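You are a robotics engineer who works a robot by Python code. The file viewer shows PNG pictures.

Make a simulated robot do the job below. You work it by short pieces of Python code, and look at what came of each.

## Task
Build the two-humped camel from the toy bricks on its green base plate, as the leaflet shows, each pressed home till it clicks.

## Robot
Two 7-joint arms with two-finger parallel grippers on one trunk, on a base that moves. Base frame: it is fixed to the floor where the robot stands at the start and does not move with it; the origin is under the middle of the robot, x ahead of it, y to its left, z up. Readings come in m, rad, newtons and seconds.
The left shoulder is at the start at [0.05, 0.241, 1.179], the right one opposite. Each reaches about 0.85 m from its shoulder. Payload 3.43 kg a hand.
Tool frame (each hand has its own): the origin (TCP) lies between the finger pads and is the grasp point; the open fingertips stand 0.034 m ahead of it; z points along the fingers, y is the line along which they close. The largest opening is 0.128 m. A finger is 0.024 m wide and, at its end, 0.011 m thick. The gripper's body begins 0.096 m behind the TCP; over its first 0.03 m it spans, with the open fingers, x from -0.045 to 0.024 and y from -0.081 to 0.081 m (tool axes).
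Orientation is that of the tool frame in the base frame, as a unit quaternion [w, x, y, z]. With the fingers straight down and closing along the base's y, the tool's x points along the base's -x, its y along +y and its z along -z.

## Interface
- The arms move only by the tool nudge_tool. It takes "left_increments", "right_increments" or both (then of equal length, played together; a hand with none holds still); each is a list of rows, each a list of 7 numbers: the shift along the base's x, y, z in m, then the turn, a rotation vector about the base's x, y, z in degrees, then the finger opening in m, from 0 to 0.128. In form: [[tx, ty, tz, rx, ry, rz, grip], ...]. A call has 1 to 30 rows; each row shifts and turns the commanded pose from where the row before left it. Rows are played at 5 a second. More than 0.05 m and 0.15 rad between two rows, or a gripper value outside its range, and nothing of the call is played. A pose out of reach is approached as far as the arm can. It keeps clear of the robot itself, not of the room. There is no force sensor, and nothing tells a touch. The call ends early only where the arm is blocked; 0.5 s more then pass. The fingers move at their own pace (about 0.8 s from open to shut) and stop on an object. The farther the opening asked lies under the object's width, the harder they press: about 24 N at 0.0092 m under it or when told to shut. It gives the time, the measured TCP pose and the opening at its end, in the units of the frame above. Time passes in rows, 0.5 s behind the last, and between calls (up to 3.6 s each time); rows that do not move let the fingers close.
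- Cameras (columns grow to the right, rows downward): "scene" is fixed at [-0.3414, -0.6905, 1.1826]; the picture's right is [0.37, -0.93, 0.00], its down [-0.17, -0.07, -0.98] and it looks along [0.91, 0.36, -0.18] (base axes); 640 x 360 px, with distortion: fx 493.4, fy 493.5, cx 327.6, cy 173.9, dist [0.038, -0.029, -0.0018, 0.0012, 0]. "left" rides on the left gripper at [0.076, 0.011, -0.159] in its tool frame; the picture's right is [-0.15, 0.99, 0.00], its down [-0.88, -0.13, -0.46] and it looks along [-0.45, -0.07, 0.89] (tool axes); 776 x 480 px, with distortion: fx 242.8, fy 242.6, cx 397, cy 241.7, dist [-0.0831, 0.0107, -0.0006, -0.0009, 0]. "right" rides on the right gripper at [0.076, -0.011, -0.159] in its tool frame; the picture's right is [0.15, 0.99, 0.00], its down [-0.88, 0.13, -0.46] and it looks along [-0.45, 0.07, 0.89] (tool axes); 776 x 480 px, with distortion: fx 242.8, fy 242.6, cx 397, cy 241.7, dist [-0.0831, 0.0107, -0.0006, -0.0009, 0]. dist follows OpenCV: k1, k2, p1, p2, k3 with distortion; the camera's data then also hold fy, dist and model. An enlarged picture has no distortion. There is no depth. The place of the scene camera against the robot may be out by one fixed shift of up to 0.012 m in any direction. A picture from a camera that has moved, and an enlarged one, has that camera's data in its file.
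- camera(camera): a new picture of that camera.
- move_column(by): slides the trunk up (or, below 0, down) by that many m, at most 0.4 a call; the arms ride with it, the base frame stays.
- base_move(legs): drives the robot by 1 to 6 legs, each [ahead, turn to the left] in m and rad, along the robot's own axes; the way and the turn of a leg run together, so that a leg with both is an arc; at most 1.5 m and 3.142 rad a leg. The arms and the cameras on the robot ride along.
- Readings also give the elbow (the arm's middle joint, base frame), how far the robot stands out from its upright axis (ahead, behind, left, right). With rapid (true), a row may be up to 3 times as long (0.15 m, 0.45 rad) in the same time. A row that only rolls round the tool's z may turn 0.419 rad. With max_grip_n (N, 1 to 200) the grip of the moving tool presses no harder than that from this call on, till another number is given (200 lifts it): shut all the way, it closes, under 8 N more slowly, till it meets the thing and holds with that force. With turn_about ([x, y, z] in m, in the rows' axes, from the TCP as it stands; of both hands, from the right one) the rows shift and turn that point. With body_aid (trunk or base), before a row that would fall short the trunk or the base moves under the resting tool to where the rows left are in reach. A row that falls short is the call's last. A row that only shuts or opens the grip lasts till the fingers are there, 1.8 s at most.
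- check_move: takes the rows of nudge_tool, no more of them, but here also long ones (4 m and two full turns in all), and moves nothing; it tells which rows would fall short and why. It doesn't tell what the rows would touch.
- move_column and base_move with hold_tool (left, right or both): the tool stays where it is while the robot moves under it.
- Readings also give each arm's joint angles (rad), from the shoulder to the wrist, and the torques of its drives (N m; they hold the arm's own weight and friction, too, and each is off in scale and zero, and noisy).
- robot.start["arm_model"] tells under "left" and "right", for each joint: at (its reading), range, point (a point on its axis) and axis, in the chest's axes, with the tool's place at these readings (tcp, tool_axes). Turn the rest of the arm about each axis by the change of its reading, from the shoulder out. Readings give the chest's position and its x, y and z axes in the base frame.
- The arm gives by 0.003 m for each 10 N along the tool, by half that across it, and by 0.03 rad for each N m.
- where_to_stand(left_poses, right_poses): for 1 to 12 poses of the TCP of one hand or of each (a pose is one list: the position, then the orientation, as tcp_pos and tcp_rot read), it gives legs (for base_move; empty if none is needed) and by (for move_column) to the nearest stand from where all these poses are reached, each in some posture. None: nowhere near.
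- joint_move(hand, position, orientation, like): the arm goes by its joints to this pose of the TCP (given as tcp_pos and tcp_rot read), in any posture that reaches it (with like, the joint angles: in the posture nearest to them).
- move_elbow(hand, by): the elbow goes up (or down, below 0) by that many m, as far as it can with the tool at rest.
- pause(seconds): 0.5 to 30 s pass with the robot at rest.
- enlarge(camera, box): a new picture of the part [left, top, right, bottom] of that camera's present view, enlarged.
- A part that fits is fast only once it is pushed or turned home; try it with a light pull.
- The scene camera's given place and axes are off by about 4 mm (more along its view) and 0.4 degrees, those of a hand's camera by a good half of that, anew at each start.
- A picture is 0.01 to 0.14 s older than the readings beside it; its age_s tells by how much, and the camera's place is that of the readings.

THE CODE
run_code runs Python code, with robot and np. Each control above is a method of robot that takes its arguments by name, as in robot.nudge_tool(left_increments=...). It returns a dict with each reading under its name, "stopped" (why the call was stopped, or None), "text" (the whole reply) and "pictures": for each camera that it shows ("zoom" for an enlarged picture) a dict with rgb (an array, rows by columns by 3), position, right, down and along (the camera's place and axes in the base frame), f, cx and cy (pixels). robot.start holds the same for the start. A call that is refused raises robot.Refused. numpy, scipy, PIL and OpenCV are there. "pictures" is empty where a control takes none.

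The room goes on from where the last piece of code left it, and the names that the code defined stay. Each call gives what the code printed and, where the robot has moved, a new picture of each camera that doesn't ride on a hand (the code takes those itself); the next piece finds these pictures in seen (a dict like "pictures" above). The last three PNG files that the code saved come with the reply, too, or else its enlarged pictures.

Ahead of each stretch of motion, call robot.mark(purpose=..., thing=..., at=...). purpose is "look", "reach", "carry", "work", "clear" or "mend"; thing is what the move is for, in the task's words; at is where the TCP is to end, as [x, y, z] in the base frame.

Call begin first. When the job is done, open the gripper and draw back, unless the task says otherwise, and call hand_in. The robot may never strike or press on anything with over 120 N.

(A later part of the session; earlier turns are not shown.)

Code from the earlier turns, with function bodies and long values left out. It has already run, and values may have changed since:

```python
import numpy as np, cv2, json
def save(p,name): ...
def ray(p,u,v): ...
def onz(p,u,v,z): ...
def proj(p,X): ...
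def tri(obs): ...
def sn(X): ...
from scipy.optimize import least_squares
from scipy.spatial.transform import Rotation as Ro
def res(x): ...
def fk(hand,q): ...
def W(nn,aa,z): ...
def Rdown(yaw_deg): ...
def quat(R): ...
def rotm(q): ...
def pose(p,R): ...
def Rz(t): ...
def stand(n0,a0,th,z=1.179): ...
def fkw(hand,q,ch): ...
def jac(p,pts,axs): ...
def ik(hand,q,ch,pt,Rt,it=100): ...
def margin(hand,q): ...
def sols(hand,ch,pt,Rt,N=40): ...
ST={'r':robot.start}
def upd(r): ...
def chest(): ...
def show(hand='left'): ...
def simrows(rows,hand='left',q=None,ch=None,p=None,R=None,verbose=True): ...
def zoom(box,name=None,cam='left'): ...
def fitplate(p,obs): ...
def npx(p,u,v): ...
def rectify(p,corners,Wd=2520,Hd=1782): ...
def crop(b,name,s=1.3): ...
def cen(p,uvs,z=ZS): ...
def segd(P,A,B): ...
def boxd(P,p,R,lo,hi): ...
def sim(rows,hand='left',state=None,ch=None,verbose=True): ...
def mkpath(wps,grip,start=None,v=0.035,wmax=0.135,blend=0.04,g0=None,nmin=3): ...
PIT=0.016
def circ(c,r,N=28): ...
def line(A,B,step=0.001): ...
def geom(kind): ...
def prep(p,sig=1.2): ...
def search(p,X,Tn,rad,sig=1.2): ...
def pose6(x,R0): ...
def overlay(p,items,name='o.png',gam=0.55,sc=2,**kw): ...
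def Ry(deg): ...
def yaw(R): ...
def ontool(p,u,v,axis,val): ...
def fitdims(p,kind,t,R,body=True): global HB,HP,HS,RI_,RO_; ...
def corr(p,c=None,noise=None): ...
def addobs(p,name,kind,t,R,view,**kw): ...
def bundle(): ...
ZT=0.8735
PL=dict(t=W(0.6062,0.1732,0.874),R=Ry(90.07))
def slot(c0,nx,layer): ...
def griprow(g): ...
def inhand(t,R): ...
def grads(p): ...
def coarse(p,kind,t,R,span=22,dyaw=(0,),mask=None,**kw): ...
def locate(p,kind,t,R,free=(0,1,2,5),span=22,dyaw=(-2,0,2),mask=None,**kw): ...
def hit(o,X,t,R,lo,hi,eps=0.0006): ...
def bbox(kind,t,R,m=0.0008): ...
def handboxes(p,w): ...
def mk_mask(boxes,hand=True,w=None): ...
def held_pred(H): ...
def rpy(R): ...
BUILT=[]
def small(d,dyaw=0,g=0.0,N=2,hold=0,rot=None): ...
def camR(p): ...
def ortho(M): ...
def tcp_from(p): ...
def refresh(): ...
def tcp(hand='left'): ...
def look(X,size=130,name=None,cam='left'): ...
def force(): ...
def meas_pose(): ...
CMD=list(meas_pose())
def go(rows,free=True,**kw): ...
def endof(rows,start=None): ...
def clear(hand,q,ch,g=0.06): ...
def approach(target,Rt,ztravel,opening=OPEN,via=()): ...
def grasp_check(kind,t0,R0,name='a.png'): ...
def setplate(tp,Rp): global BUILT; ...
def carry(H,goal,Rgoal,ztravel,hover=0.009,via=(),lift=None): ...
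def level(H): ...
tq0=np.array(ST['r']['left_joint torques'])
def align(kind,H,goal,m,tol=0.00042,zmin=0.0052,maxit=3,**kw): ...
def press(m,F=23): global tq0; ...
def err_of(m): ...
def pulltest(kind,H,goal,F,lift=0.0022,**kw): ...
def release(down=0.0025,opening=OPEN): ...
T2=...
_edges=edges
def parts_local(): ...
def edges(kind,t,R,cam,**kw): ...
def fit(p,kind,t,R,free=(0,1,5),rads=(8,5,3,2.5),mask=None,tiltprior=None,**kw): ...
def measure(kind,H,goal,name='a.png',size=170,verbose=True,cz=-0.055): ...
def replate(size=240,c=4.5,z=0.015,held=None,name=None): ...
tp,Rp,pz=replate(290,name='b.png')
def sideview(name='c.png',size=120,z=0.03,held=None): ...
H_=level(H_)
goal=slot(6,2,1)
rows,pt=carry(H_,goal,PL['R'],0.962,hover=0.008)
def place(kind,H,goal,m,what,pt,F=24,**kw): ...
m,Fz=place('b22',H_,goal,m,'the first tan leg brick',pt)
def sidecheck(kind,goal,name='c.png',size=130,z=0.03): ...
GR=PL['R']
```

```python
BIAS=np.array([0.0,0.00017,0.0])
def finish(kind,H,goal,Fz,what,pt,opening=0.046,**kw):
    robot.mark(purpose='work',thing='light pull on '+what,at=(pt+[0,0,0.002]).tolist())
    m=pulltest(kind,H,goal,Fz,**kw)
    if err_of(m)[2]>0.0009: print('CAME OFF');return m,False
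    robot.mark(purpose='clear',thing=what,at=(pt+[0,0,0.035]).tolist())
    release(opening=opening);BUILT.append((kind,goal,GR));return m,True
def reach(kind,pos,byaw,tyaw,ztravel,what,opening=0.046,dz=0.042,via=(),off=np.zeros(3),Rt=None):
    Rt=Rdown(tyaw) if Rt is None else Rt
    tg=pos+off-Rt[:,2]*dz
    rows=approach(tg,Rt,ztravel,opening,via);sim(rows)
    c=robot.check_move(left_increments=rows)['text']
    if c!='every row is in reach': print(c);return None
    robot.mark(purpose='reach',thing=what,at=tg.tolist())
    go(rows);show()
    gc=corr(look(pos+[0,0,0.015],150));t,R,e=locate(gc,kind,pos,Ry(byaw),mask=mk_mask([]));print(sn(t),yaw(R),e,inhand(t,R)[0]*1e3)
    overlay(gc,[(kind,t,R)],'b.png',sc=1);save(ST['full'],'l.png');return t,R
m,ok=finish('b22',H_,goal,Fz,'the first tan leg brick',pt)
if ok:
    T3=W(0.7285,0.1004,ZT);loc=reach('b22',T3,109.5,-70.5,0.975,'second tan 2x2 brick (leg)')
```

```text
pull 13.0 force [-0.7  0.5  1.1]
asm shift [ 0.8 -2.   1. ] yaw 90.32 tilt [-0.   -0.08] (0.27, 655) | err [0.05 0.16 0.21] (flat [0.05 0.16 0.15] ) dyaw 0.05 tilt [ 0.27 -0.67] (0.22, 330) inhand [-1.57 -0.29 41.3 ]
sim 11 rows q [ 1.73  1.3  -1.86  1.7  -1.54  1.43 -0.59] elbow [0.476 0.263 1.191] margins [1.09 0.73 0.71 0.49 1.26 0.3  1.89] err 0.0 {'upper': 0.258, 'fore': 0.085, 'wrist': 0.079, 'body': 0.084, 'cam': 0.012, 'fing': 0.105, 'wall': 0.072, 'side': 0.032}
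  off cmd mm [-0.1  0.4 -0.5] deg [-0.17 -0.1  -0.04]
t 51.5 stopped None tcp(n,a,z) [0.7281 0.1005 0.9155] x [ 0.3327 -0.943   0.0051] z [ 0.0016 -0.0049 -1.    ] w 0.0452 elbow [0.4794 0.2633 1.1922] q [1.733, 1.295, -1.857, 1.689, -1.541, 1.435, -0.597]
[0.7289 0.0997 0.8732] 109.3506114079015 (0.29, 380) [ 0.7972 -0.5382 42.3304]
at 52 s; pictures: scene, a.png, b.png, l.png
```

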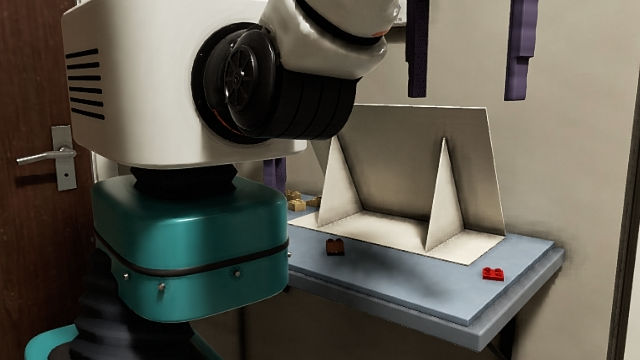

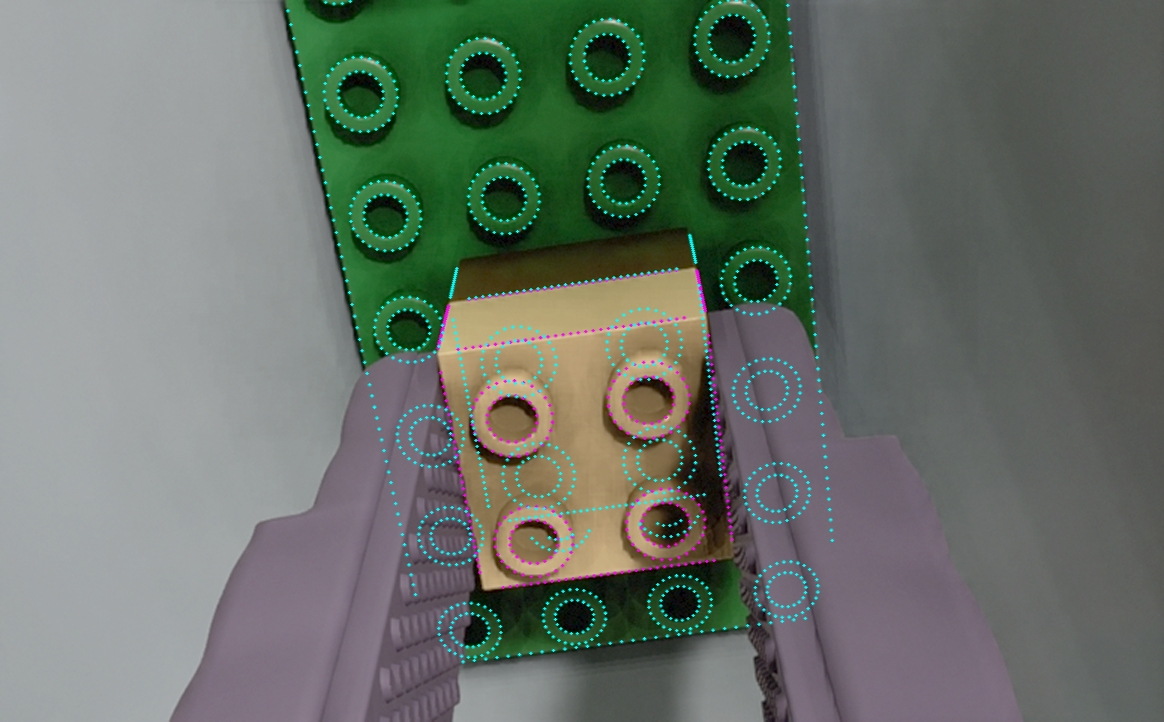

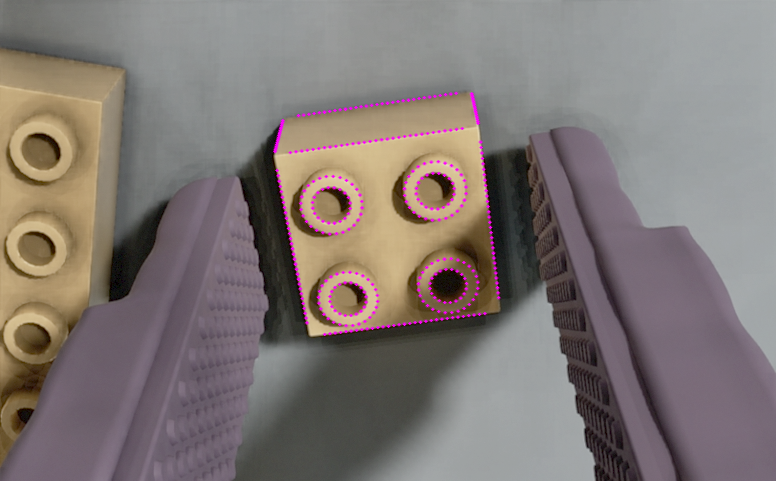

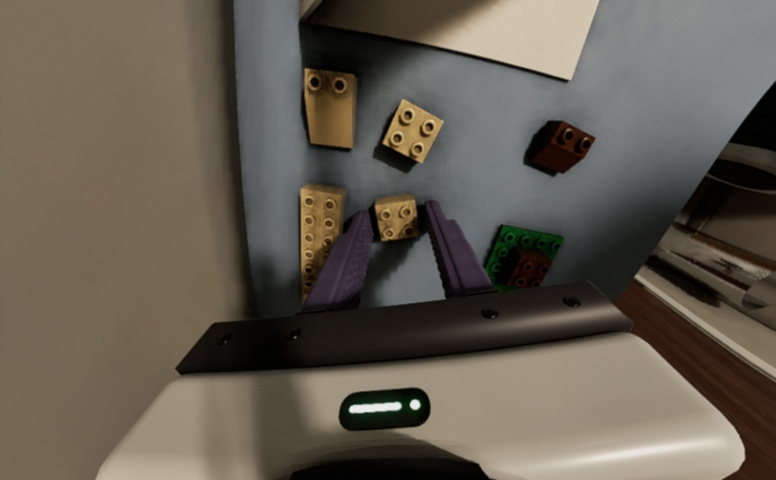

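```python
def press(m,F=23):
    e=err_of(m);d=e[2]+F/2000.
    global tq0,OVER;tq0=np.array(ST['r']['left_joint torques']);OVER=F/2000.
    N=int(np.ceil(d/0.004))
    go(small([0,0,-d],N=N,hold=1),free=False);print('pressed',round(d*1e3,1),'force',force());return d
def pulltest(kind,H,goal,F,lift=0.0024,**kw):
    d=OVER+lift
    go(small([0,0,d],N=3,hold=1),free=False);print('pull',round(d*1e3,1),'force',force())
    return measure(kind,H,goal,**kw)
def minclear(rows):
    q=np.array(ST['r']['left_joint angles']);p,R=CMD;ch=chest();cl=9
    for r in rows:
        p=p+np.array(r[:3]);R=Ro.from_rotvec(np.radians(r[3:6])).as_matrix()@R
        q,e=ik('left',q,ch,p,R,30);cl=min(cl,min(clear('left',q,ch,max(r[6],0.032)).values()))
    return cl
def safe(rows,lim=0.011):
    sim(rows);c=robot.check_move(left_increments=rows)['text']
    if c!='every row is in reach': raise RuntimeError(c)
    if minclear(rows)<lim: raise RuntimeError('too close')
def plate_from_side():
    pz=look(PL['t']+[0,0,0.03],130,None,'right');pz['tcp']=tcp()
    t0,R0=coarse(pz,'asm',PL['t'],PL['R'],40,(0,),mk_mask([]))
    return fit(pz,'asm',t0,R0,free=(0,1,2,5),rads=(6,4,3,2.5),mask=mk_mask([]))
setplate(m['tp'],Ry(yaw(m['Rp'])))
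go([griprow(0.0)])
H_=grasp_check('b22',*loc,None)
H_=level(H_);goal=slot(1,2,1);GR=PL['R']
rows,pt=carry(H_,goal,GR,0.96,hover=0.008,via=[(W(0.67,0.132,0.964),Rdown(-82))],lift=0.95);rows+=[griprow(0.0)];safe(rows)
robot.mark(purpose='carry',thing='second tan 2x2 brick (leg) onto the rear foot',at=pt.tolist())
go(rows);show()
m=measure('b22',H_,goal)
```

```text
off cmd mm [-0.2  0.5 -0.5] deg [-0.12 -0.08 -0.03]
width 0.0304 brick [0.7285 0.0999 0.8738] 109.42 [ 0.3  -0.48] (0.29, 341) in hand [ 0.78 -0.27 41.56]
sim 10 rows q [ 1.85  1.69 -1.81  2.17 -1.57  1.62 -0.83] elbow [0.365 0.309 1.17 ] margins [1.09 0.87 0.73 0.34 1.29 0.34 2.17] err 0.0 {'upper': 0.26, 'fore': 0.091, 'wrist': 0.082, 'body': 0.085, 'cam': 0.019, 'fing': 0.109, 'wall': 0.071, 'side': 0.036}
  off cmd mm [ 0.3  1.1 -0.3] deg [0.08 0.15 0.07]
t 54.8 stopped None tcp(n,a,z) [0.6025 0.1236 0.9497] x [ 0.0075 -1.      0.0016] z [-0.003  -0.0017 -1.    ] w 0.0304 elbow [0.3645 0.3065 1.1745] q [1.78, 1.689, -1.749, 2.166, -1.573, 1.609, -0.84]
asm shift [0.6 2.3 0.5] yaw 90.39 tilt [-0.05  0.  ] (0.29, 594) | err [-0.83 -1.32  8.35] (flat [-0.84 -1.32  8.35] ) dyaw -0.01 tilt [ 0.45 -0.56] (0.26, 323) inhand [ 1.   -0.28 41.24]
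at 55 s; pictures: scene, a.png
```

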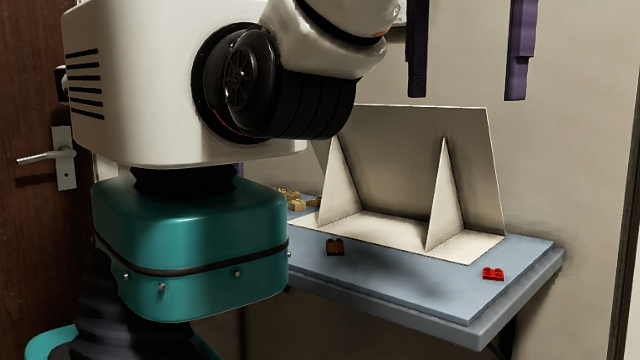

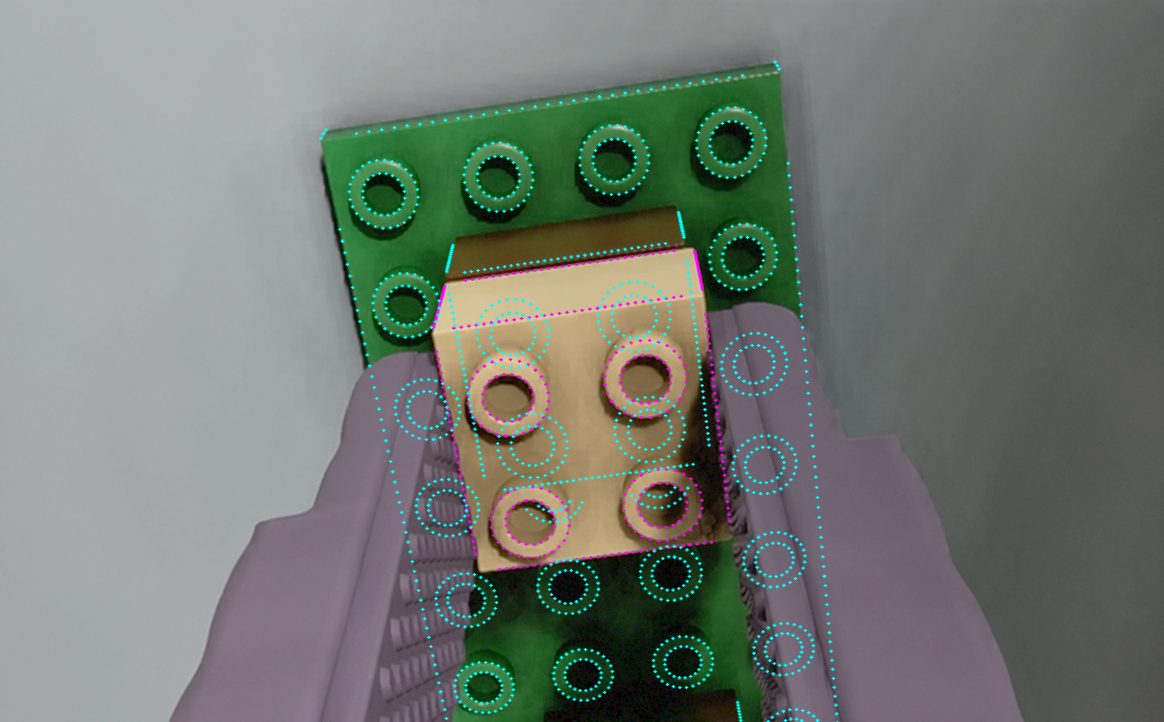

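```python
m,Fz=place('b22',H_,goal,m,'the second tan leg brick',pt)
sidecheck('b22',goal)
```

```text
correct [0.83 1.49] -3.0 0
asm shift [ 0.3  2.6 -0.6] yaw 90.28 tilt [-0.03  0.02] (0.28, 606) | err [0.01 0.03 5.33] (flat [0.   0.04 5.33] ) dyaw -0.01 tilt [ 0.42 -0.48] (0.26, 319) inhand [ 1.02 -0.27 41.25]
aligned True
pressed 17.3 force [-0.5  2.8 25. ]
asm shift [-0.   1.5  0.9] yaw 90.42 tilt [-0.1  -0.11] (0.28, 584) | err [ 0.04  0.25 -0.  ] (flat [ 0.03  0.27 -0.17] ) dyaw -0.05 tilt [ 0.2  -0.86] (0.27, 325) inhand [ 0.98 -0.24 41.18]
side: asm [0.6054 0.1718 0.872 ] 90.11 [-0.07 -0.16] (0.3, 962) dz mm 0.18 (0.49, 241)
at 57 s; pictures: scene, a.png, c.png
```

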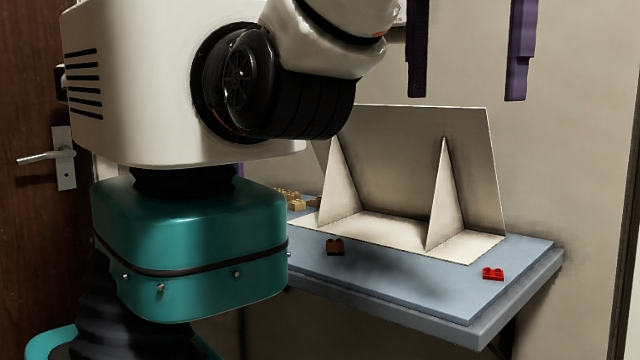

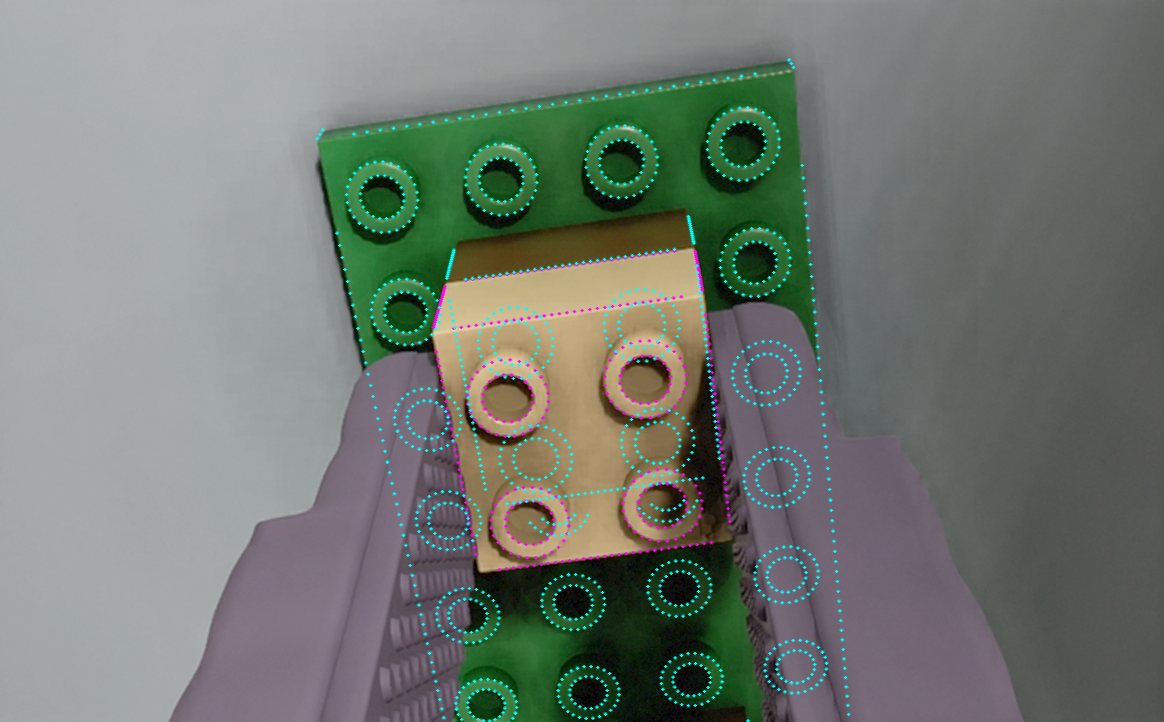

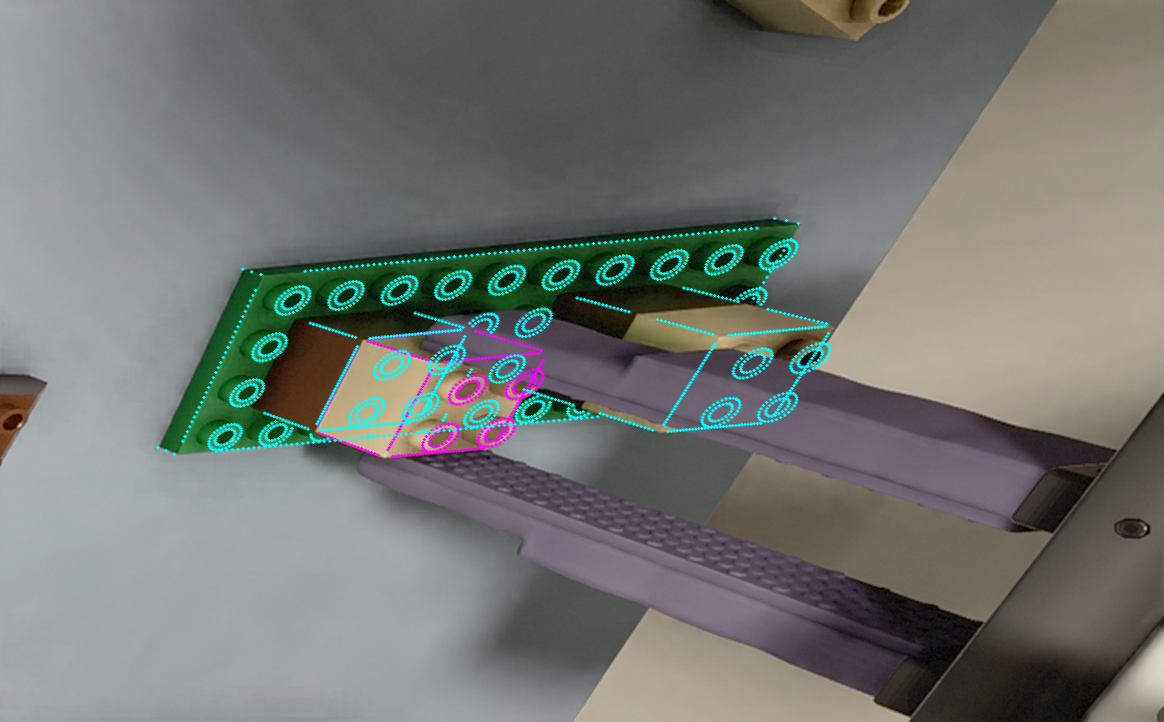

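```python
def reach(kind,pos,byaw,tyaw,ztravel,what,opening=0.046,dz=0.042,via=(),off=np.zeros(3),Rt=None,size=150,lim=0.011):
    Rt=Rdown(tyaw) if Rt is None else Rt
    tg=pos+off-Rt[:,2]*dz
    rows=approach(tg,Rt,ztravel,opening,via);safe(rows,lim)
    robot.mark(purpose='reach',thing=what,at=tg.tolist())
    go(rows);show()
    gc=corr(look(pos+[0,0,0.015],size));t,R,e=locate(gc,kind,pos,Ry(byaw),mask=mk_mask([]));print(sn(t),yaw(R),e,inhand(t,R)[0]*1e3)
    overlay(gc,[(kind,t,R)],'b.png',sc=1);save(ST['full'],'l.png');return t,R
m,ok=finish('b22',H_,goal,Fz,'the second tan leg brick',pt)
if ok:
    setplate(m['tp']*0.5+0.5*W(0.6035,0.1712,0.874),Ry(yaw(m['Rp'])))
    LG=W(0.790,0.1512,ZT);loc=reach('b28',LG,91.4,-88.6,0.975,'long tan 2x8 brick (body)',off=W(-0.0002,0.008,0),size=300,dz=0.040)
```

```text
pull 14.4 force [-0.2 -0.2 -0.9]
asm shift [-0.6  0.8  1.6] yaw 90.41 tilt [0.06 0.05] (0.28, 580) | err [0.1  0.22 0.36] (flat [0.11 0.21 0.43] ) dyaw -0.02 tilt [ 0.68 -0.49] (0.27, 321) inhand [ 1.   -0.2  41.12]
sim 11 rows q [ 1.63  1.19 -1.76  1.3  -1.51  1.45 -1.2 ] elbow [0.503 0.242 1.185] margins [1.17 0.88 0.8  0.35 1.31 0.34 1.81] err 0.0 {'upper': 0.237, 'fore': 0.119, 'wrist': 0.111, 'body': 0.127, 'cam': 0.051, 'fing': 0.146, 'wall': 0.013, 'side': 0.038}
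  off cmd mm [-0.1  0.9 -0.7] deg [ 0.14 -0.04  0.02]
t 60.8 stopped None tcp(n,a,z) [0.7902 0.1605 0.9129] x [ 0.024  -0.9997 -0.0018] z [-0.001   0.0017 -1.    ] w 0.0455 elbow [0.5054 0.2416 1.1897] q [1.667, 1.187, -1.817, 1.295, -1.496, 1.431, -1.201]
[0.7903 0.1514 0.8743] 91.3255970504585 (0.28, 1079) [ 9.2143  0.0547 38.6572]
at 61 s; pictures: scene, a.png, b.png, l.png
```

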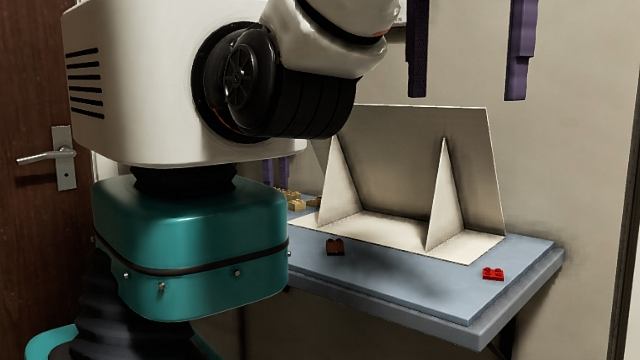

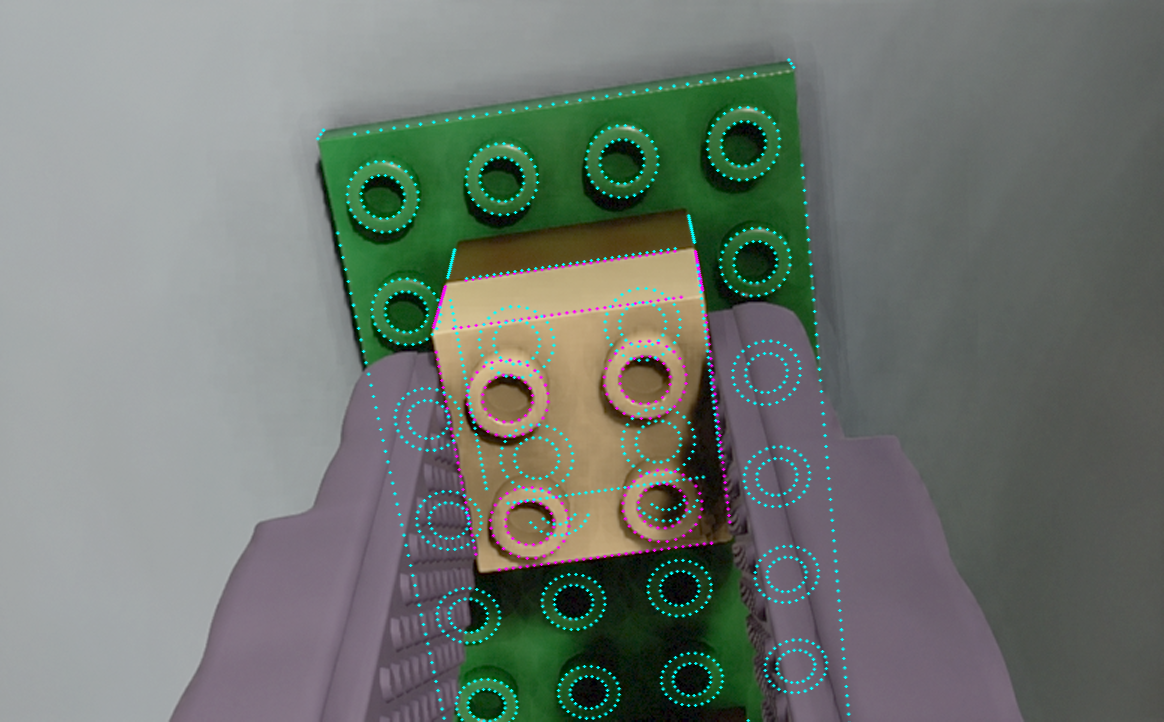

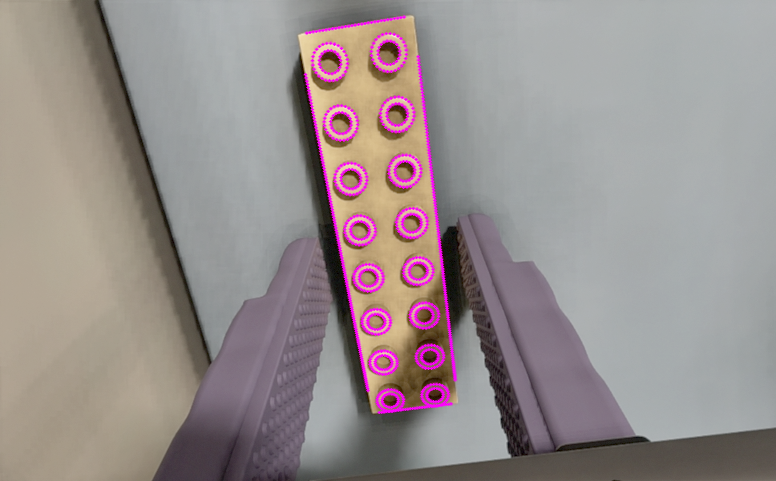

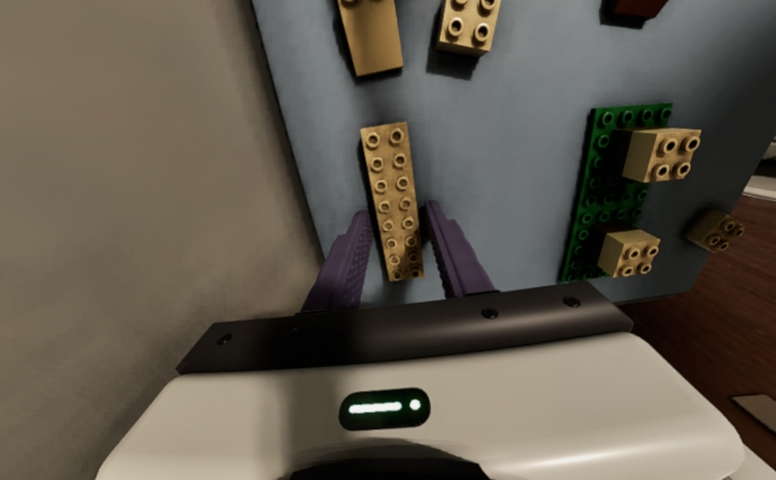

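```python
def grasp_check(kind,t0,R0,name='a.png',size=150):
    gc=corr(look(tcp()[0]+[0,0,-0.03],size));hm=mk_mask([],w=ST['r']['left_width']+0.002)
    t,R,e=locate(gc,kind,t0,R0,free=(0,1,2,5),span=20,dyaw=(-2,-1,0,1,2),mask=hm)
    t,R,e=fit(gc,kind,t,R,free=(0,1,2,3,4,5),rads=(3,2.5,2.5),mask=hm)
    H=inhand(t,R);print('width',ST['r']['left_width'],'brick',sn(t),round(yaw(R),2),rpy(R),e,'in hand',(H[0]*1e3).round(2))
    if name: overlay(gc,[(kind,t,R)],name,sc=1)
    return H
go([griprow(0.0)])
H_=grasp_check('b28',*loc,None,size=300)
tp,Rp,pz=replate(330,z=0.025,name='b.png');sideview()
setplate((tp+PL['t'])/2,Rp)
H_=level(H_);goal=slot(0,8,2);GR=PL['R']
rows,pt=carry(H_,goal,GR,0.977,hover=0.008,lift=0.965);rows+=[griprow(0.0)];safe(rows)
robot.mark(purpose='carry',thing='long tan 2x8 brick (body) onto the legs',at=pt.tolist())
go(rows);show()
m=measure('b28',H_,goal,size=290,cz=-0.04)
```

```text
off cmd mm [-0.2  0.7 -0.6] deg [ 0.1  -0.03  0.02]
width 0.0305 brick [0.7908 0.1514 0.8748] 91.33 [-0.43  0.09] (0.25, 1026) in hand [ 9.22 -0.56 38.08]
asm [0.6026 0.1703 0.8748] 90.38 (0.39, 1795)
side [0.6016 0.1706 0.8714] 90.29 [0.08 0.04] (0.32, 1664)
    plate [0. 0. 0.] dz mm -0.01 (0.34, 953)
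    b22 [-48.  -0.   6.] dz mm 0.63 (0.05, 77)
    b22 [32.  0.  6.] dz mm 0.51 (0.16, 70)
    b22 [32.  0. 26.] dz mm -0.02 (0.31, 323)
    b22 [-48.  -0.  26.] dz mm 0.09 (0.37, 339)
sim 12 rows q [ 1.86  1.77 -1.75  2.1  -1.57  1.69 -0.98] elbow [0.342 0.31  1.165] margins [1.08 0.79 0.76 0.42 1.29 0.27 1.8 ] err 0.0 {'upper': 0.239, 'fore': 0.15, 'wrist': 0.141, 'body': 0.16, 'cam': 0.078, 'fing': 0.171, 'wall': 0.012, 'side': 0.035}
  off cmd mm [-0.  -0.6  0.6] deg [ 0.13  0.13 -0.2 ]
t 64.3 stopped None tcp(n,a,z) [0.6016 0.1631 0.9664] x [ 0.0054 -1.     -0.0032] z [-0.0017  0.0032 -1.    ] w 0.0305 elbow [0.3433 0.308  1.165 ] q [1.836, 1.766, -1.723, 2.1, -1.562, 1.693, -0.979]
asm shift [-0.3 -0.5  1.3] yaw 90.36 tilt [-0.05 -0.01] (0.26, 386) | err [-0.44 -0.25  8.37] (flat [-0.48 -0.25  8.37] ) dyaw -0.12 tilt [-0.08  0.2 ] (0.29, 1038) inhand [ 9.36 -0.43 37.91]
at 64 s; pictures: scene, b.png, c.png, a.png
```

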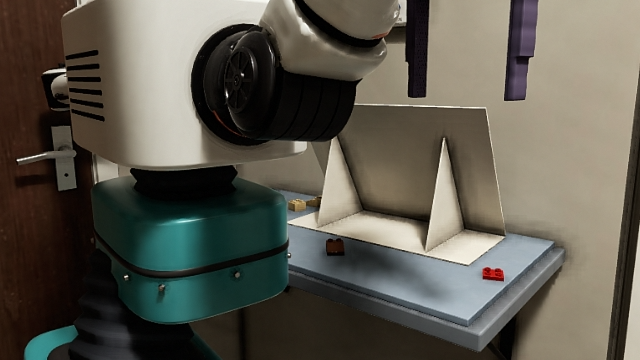

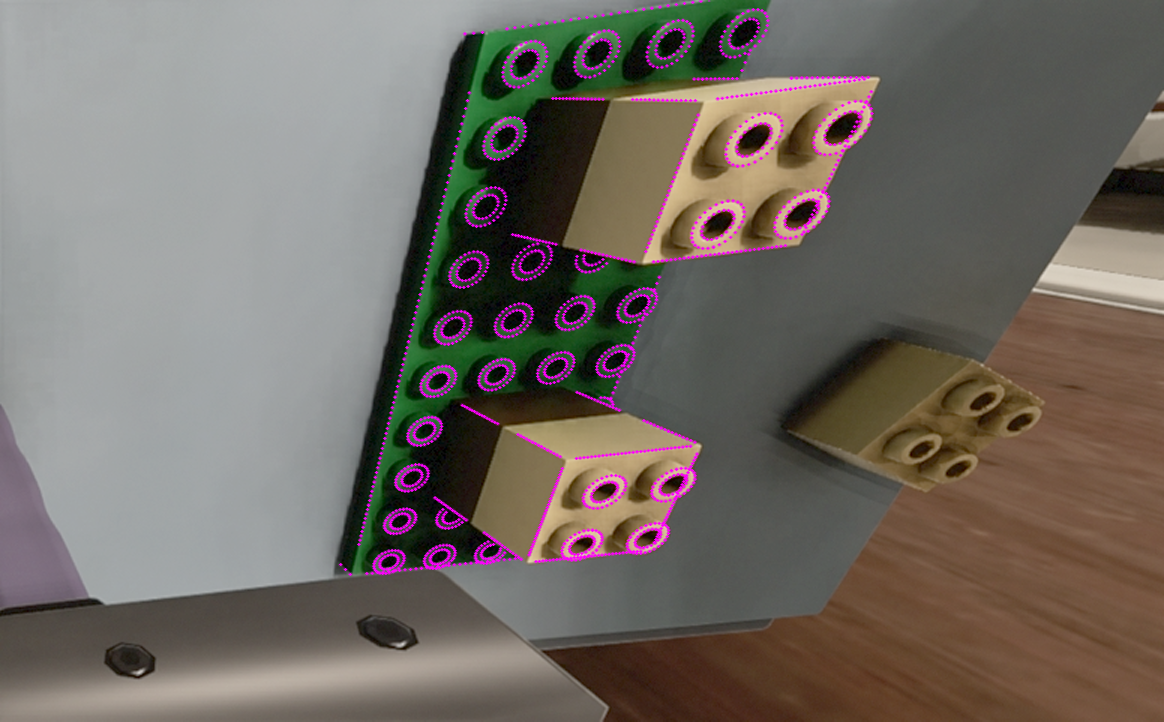

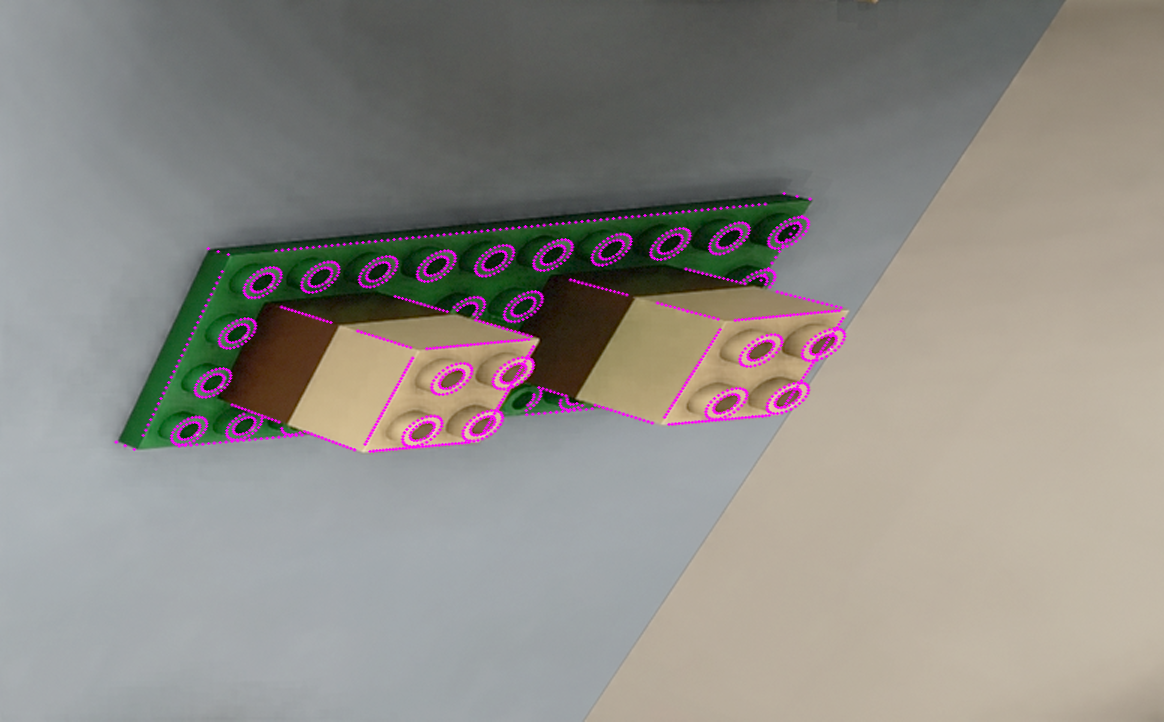

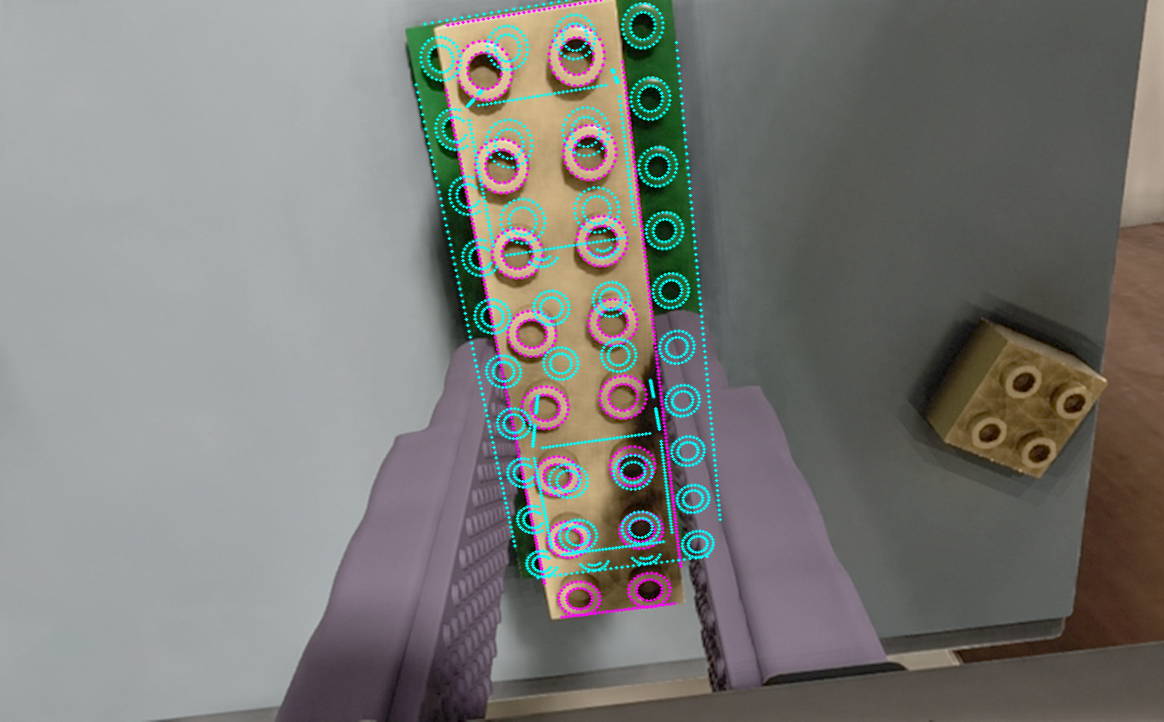

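```python
def siderel(kind,m,goal,name=None,size=130,z=0.04):
    """offset of the held brick from the side camera, its height taken from the hand camera"""
    pz=look(PL['t']+[0,0,z],size,None,'right');pz['tcp']=tcp()
    mk=mk_mask([bbox(kind,m['t6'],m['R6'],m=0.002)])
    t0,R0=coarse(pz,'asm',PL['t'],PL['R'],40,(0,),mk)
    tp,Rp,ep=fit(pz,'asm',t0,R0,free=(0,1,2,5),rads=(6,4,3,2.5),mask=mk)
    g=tp+Rp@(PL['R'].T@(goal-PL['t']));Rg=Rp@PL['R'].T@GR
    t,R,e=fit(pz,kind,g+m['err6'],Rg,free=(0,1,5),rads=(6,4,3,2.5),mask=mk_mask([]))
    print('  side err',(sn(t-g)*1e3).round(2),'dyaw',round(yaw(R)-yaw(Rg),2),e,ep)
    if name: overlay(pz,[(kind,t,R),('asm',tp,Rp)],name,sc=1.5)
siderel('b28',m,goal,'b.png')
m,Fz=place('b28',H_,goal,m,'the long tan body brick',pt,F=36,tol=0.00035,size=290,cz=-0.04)
sidecheck('b28',goal,z=0.04)
```

```text
side err [-0.48 -0.32  8.37] dyaw -0.05 (0.34, 842) (0.33, 1067)
 correct [0.44 0.42] -3.0 0
asm shift [ 0.3 -1.2  0.2] yaw 90.39 tilt [-0.08 -0.03] (0.25, 388) | err [-0.01 -0.71  6.47] (flat [-0.07 -0.73  6.5 ] ) dyaw -0.04 tilt [-0.05  0.17] (0.29, 1039) inhand [ 9.34 -0.43 37.93]
 correct [0.01 0.88] -1.3 0
asm shift [ 0.5 -0.4  0.3] yaw 90.4 tilt [-0.08 -0.02] (0.23, 403) | err [0.48 0.57 4.75] (flat [0.44 0.56 4.74] ) dyaw -0.11 tilt [-0.08  0.12] (0.28, 1040) inhand [ 9.33 -0.43 37.93]
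 correct [-0.48 -0.4 ] 0.0 0
asm shift [ 0.6 -0.4  0.8] yaw 90.35 tilt [-0.09 -0.05] (0.25, 410) | err [0.45 0.63 4.27] (flat [0.39 0.6  4.28] ) dyaw -0.11 tilt [-0.08  0.12] (0.29, 1041) inhand [ 9.33 -0.44 37.95]
aligned False
side: asm [0.6015 0.1704 0.8716] 90.26 [0.06 0.02] (0.35, 1057) dz mm 0.39 (0.63, 651)
at 66 s; pictures: scene, b.png, a.png, c.png
```

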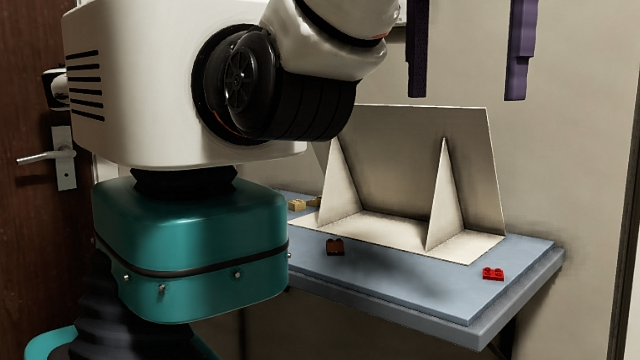

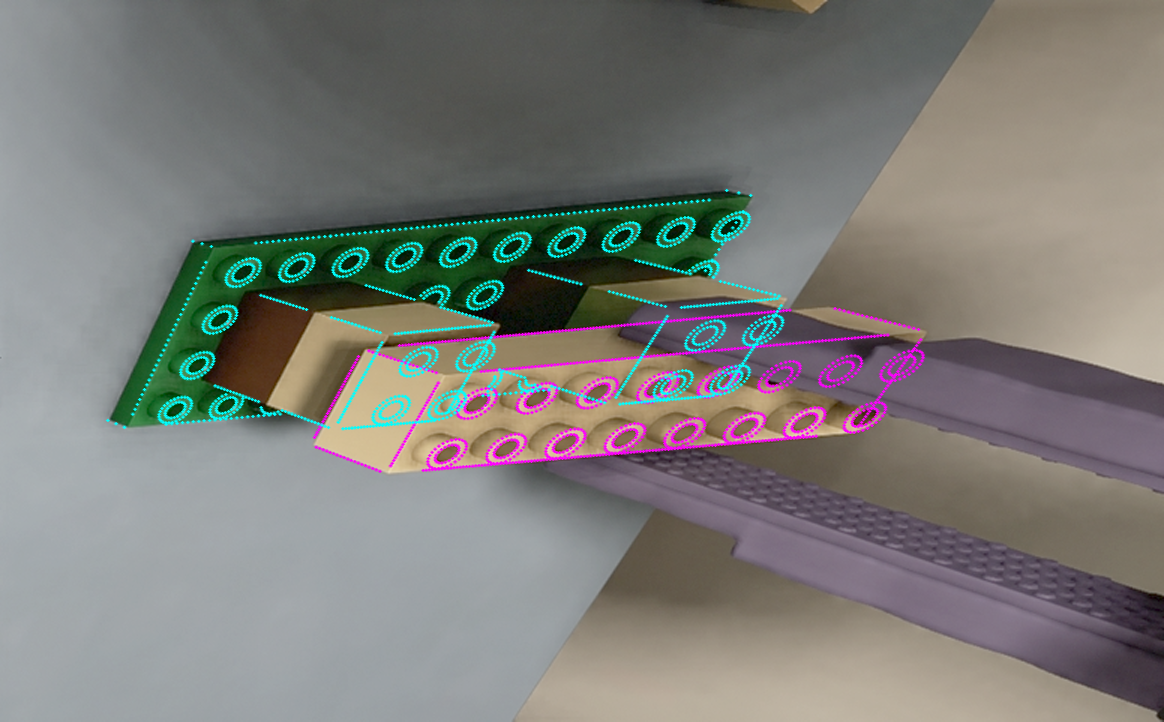

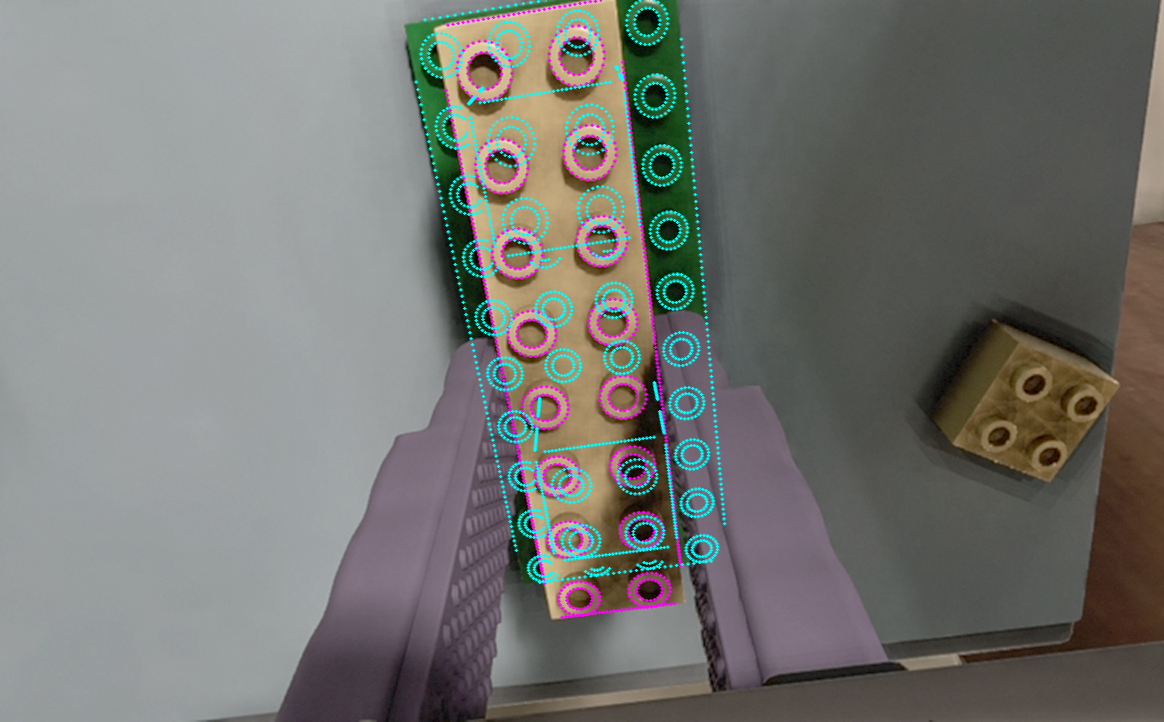

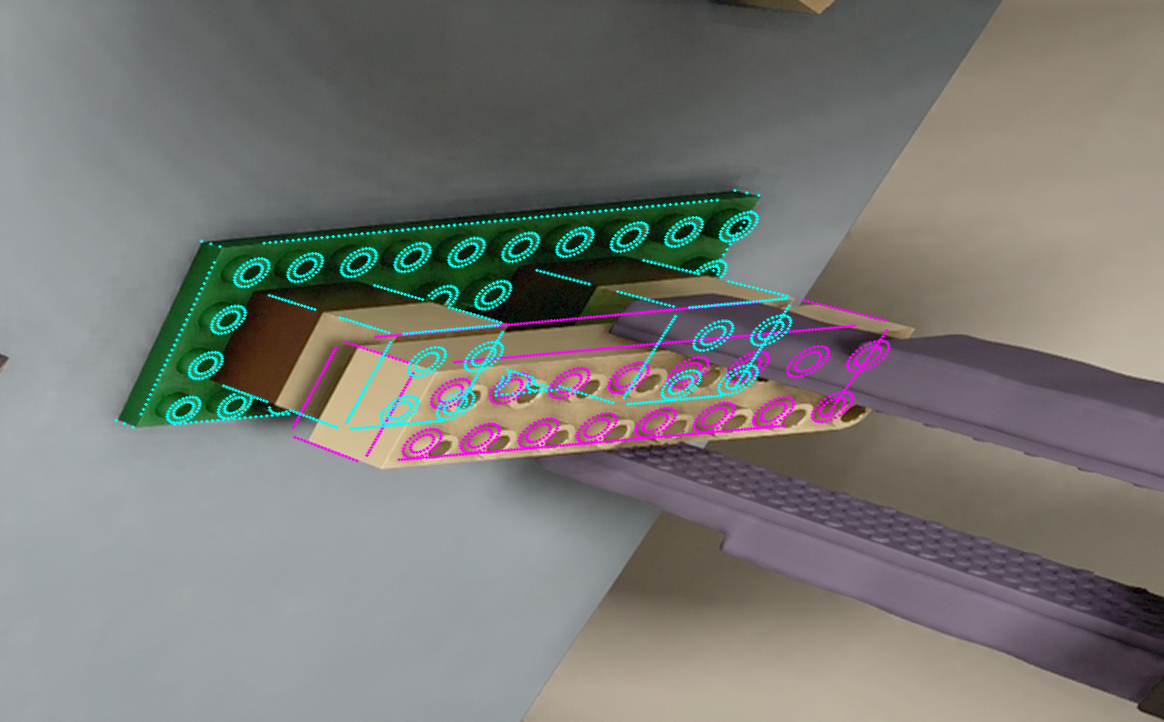

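```python
BIAS=np.array([0,0.00005,0])
go(small(W(-0.0003,-0.0004,0.0006),N=1,hold=2),free=False)
m=measure('b28',H_,goal,size=290,cz=-0.04);siderel('b28',m,goal)
e=err_of(m)
if max(abs(e[0]),abs(e[1]))<0.00045:
    robot.mark(purpose='work',thing='press the long tan body brick home',at=pt.tolist())
    press(m,36);Fz=force()[2];m=measure('b28',H_,goal,size=290,cz=-0.04);siderel('b28',m,goal,'c.png')
```

```text
asm shift [-1.  -0.4  0.2] yaw 90.35 tilt [-0.06 -0.03] (0.2, 407) | err [-0.31  0.01  4.28] (flat [-0.35 -0.01  4.26] ) dyaw -0.09 tilt [-0.07  0.28] (0.29, 1040) inhand [ 9.36 -0.41 37.88]
  side err [-0.43 -0.11  4.28] dyaw -0.0 (0.34, 839) (0.34, 1041)
pressed 22.3 force [-1.9  3.6 38.6]
asm shift [-0.8  0.7 -0.6] yaw 90.26 tilt [-0.06 -0.01] (0.23, 389) | err [ 0.12 -0.21  0.24] (flat [ 0.09 -0.22  0.25] ) dyaw 0.04 tilt [-0.17  0.21] (0.29, 1039) inhand [ 9.32 -0.32 36.86]
  side err [ 0.01 -0.13  0.24] dyaw 0.0 (0.33, 866) (0.37, 994)
at 68 s; pictures: scene, a.png, c.png
```

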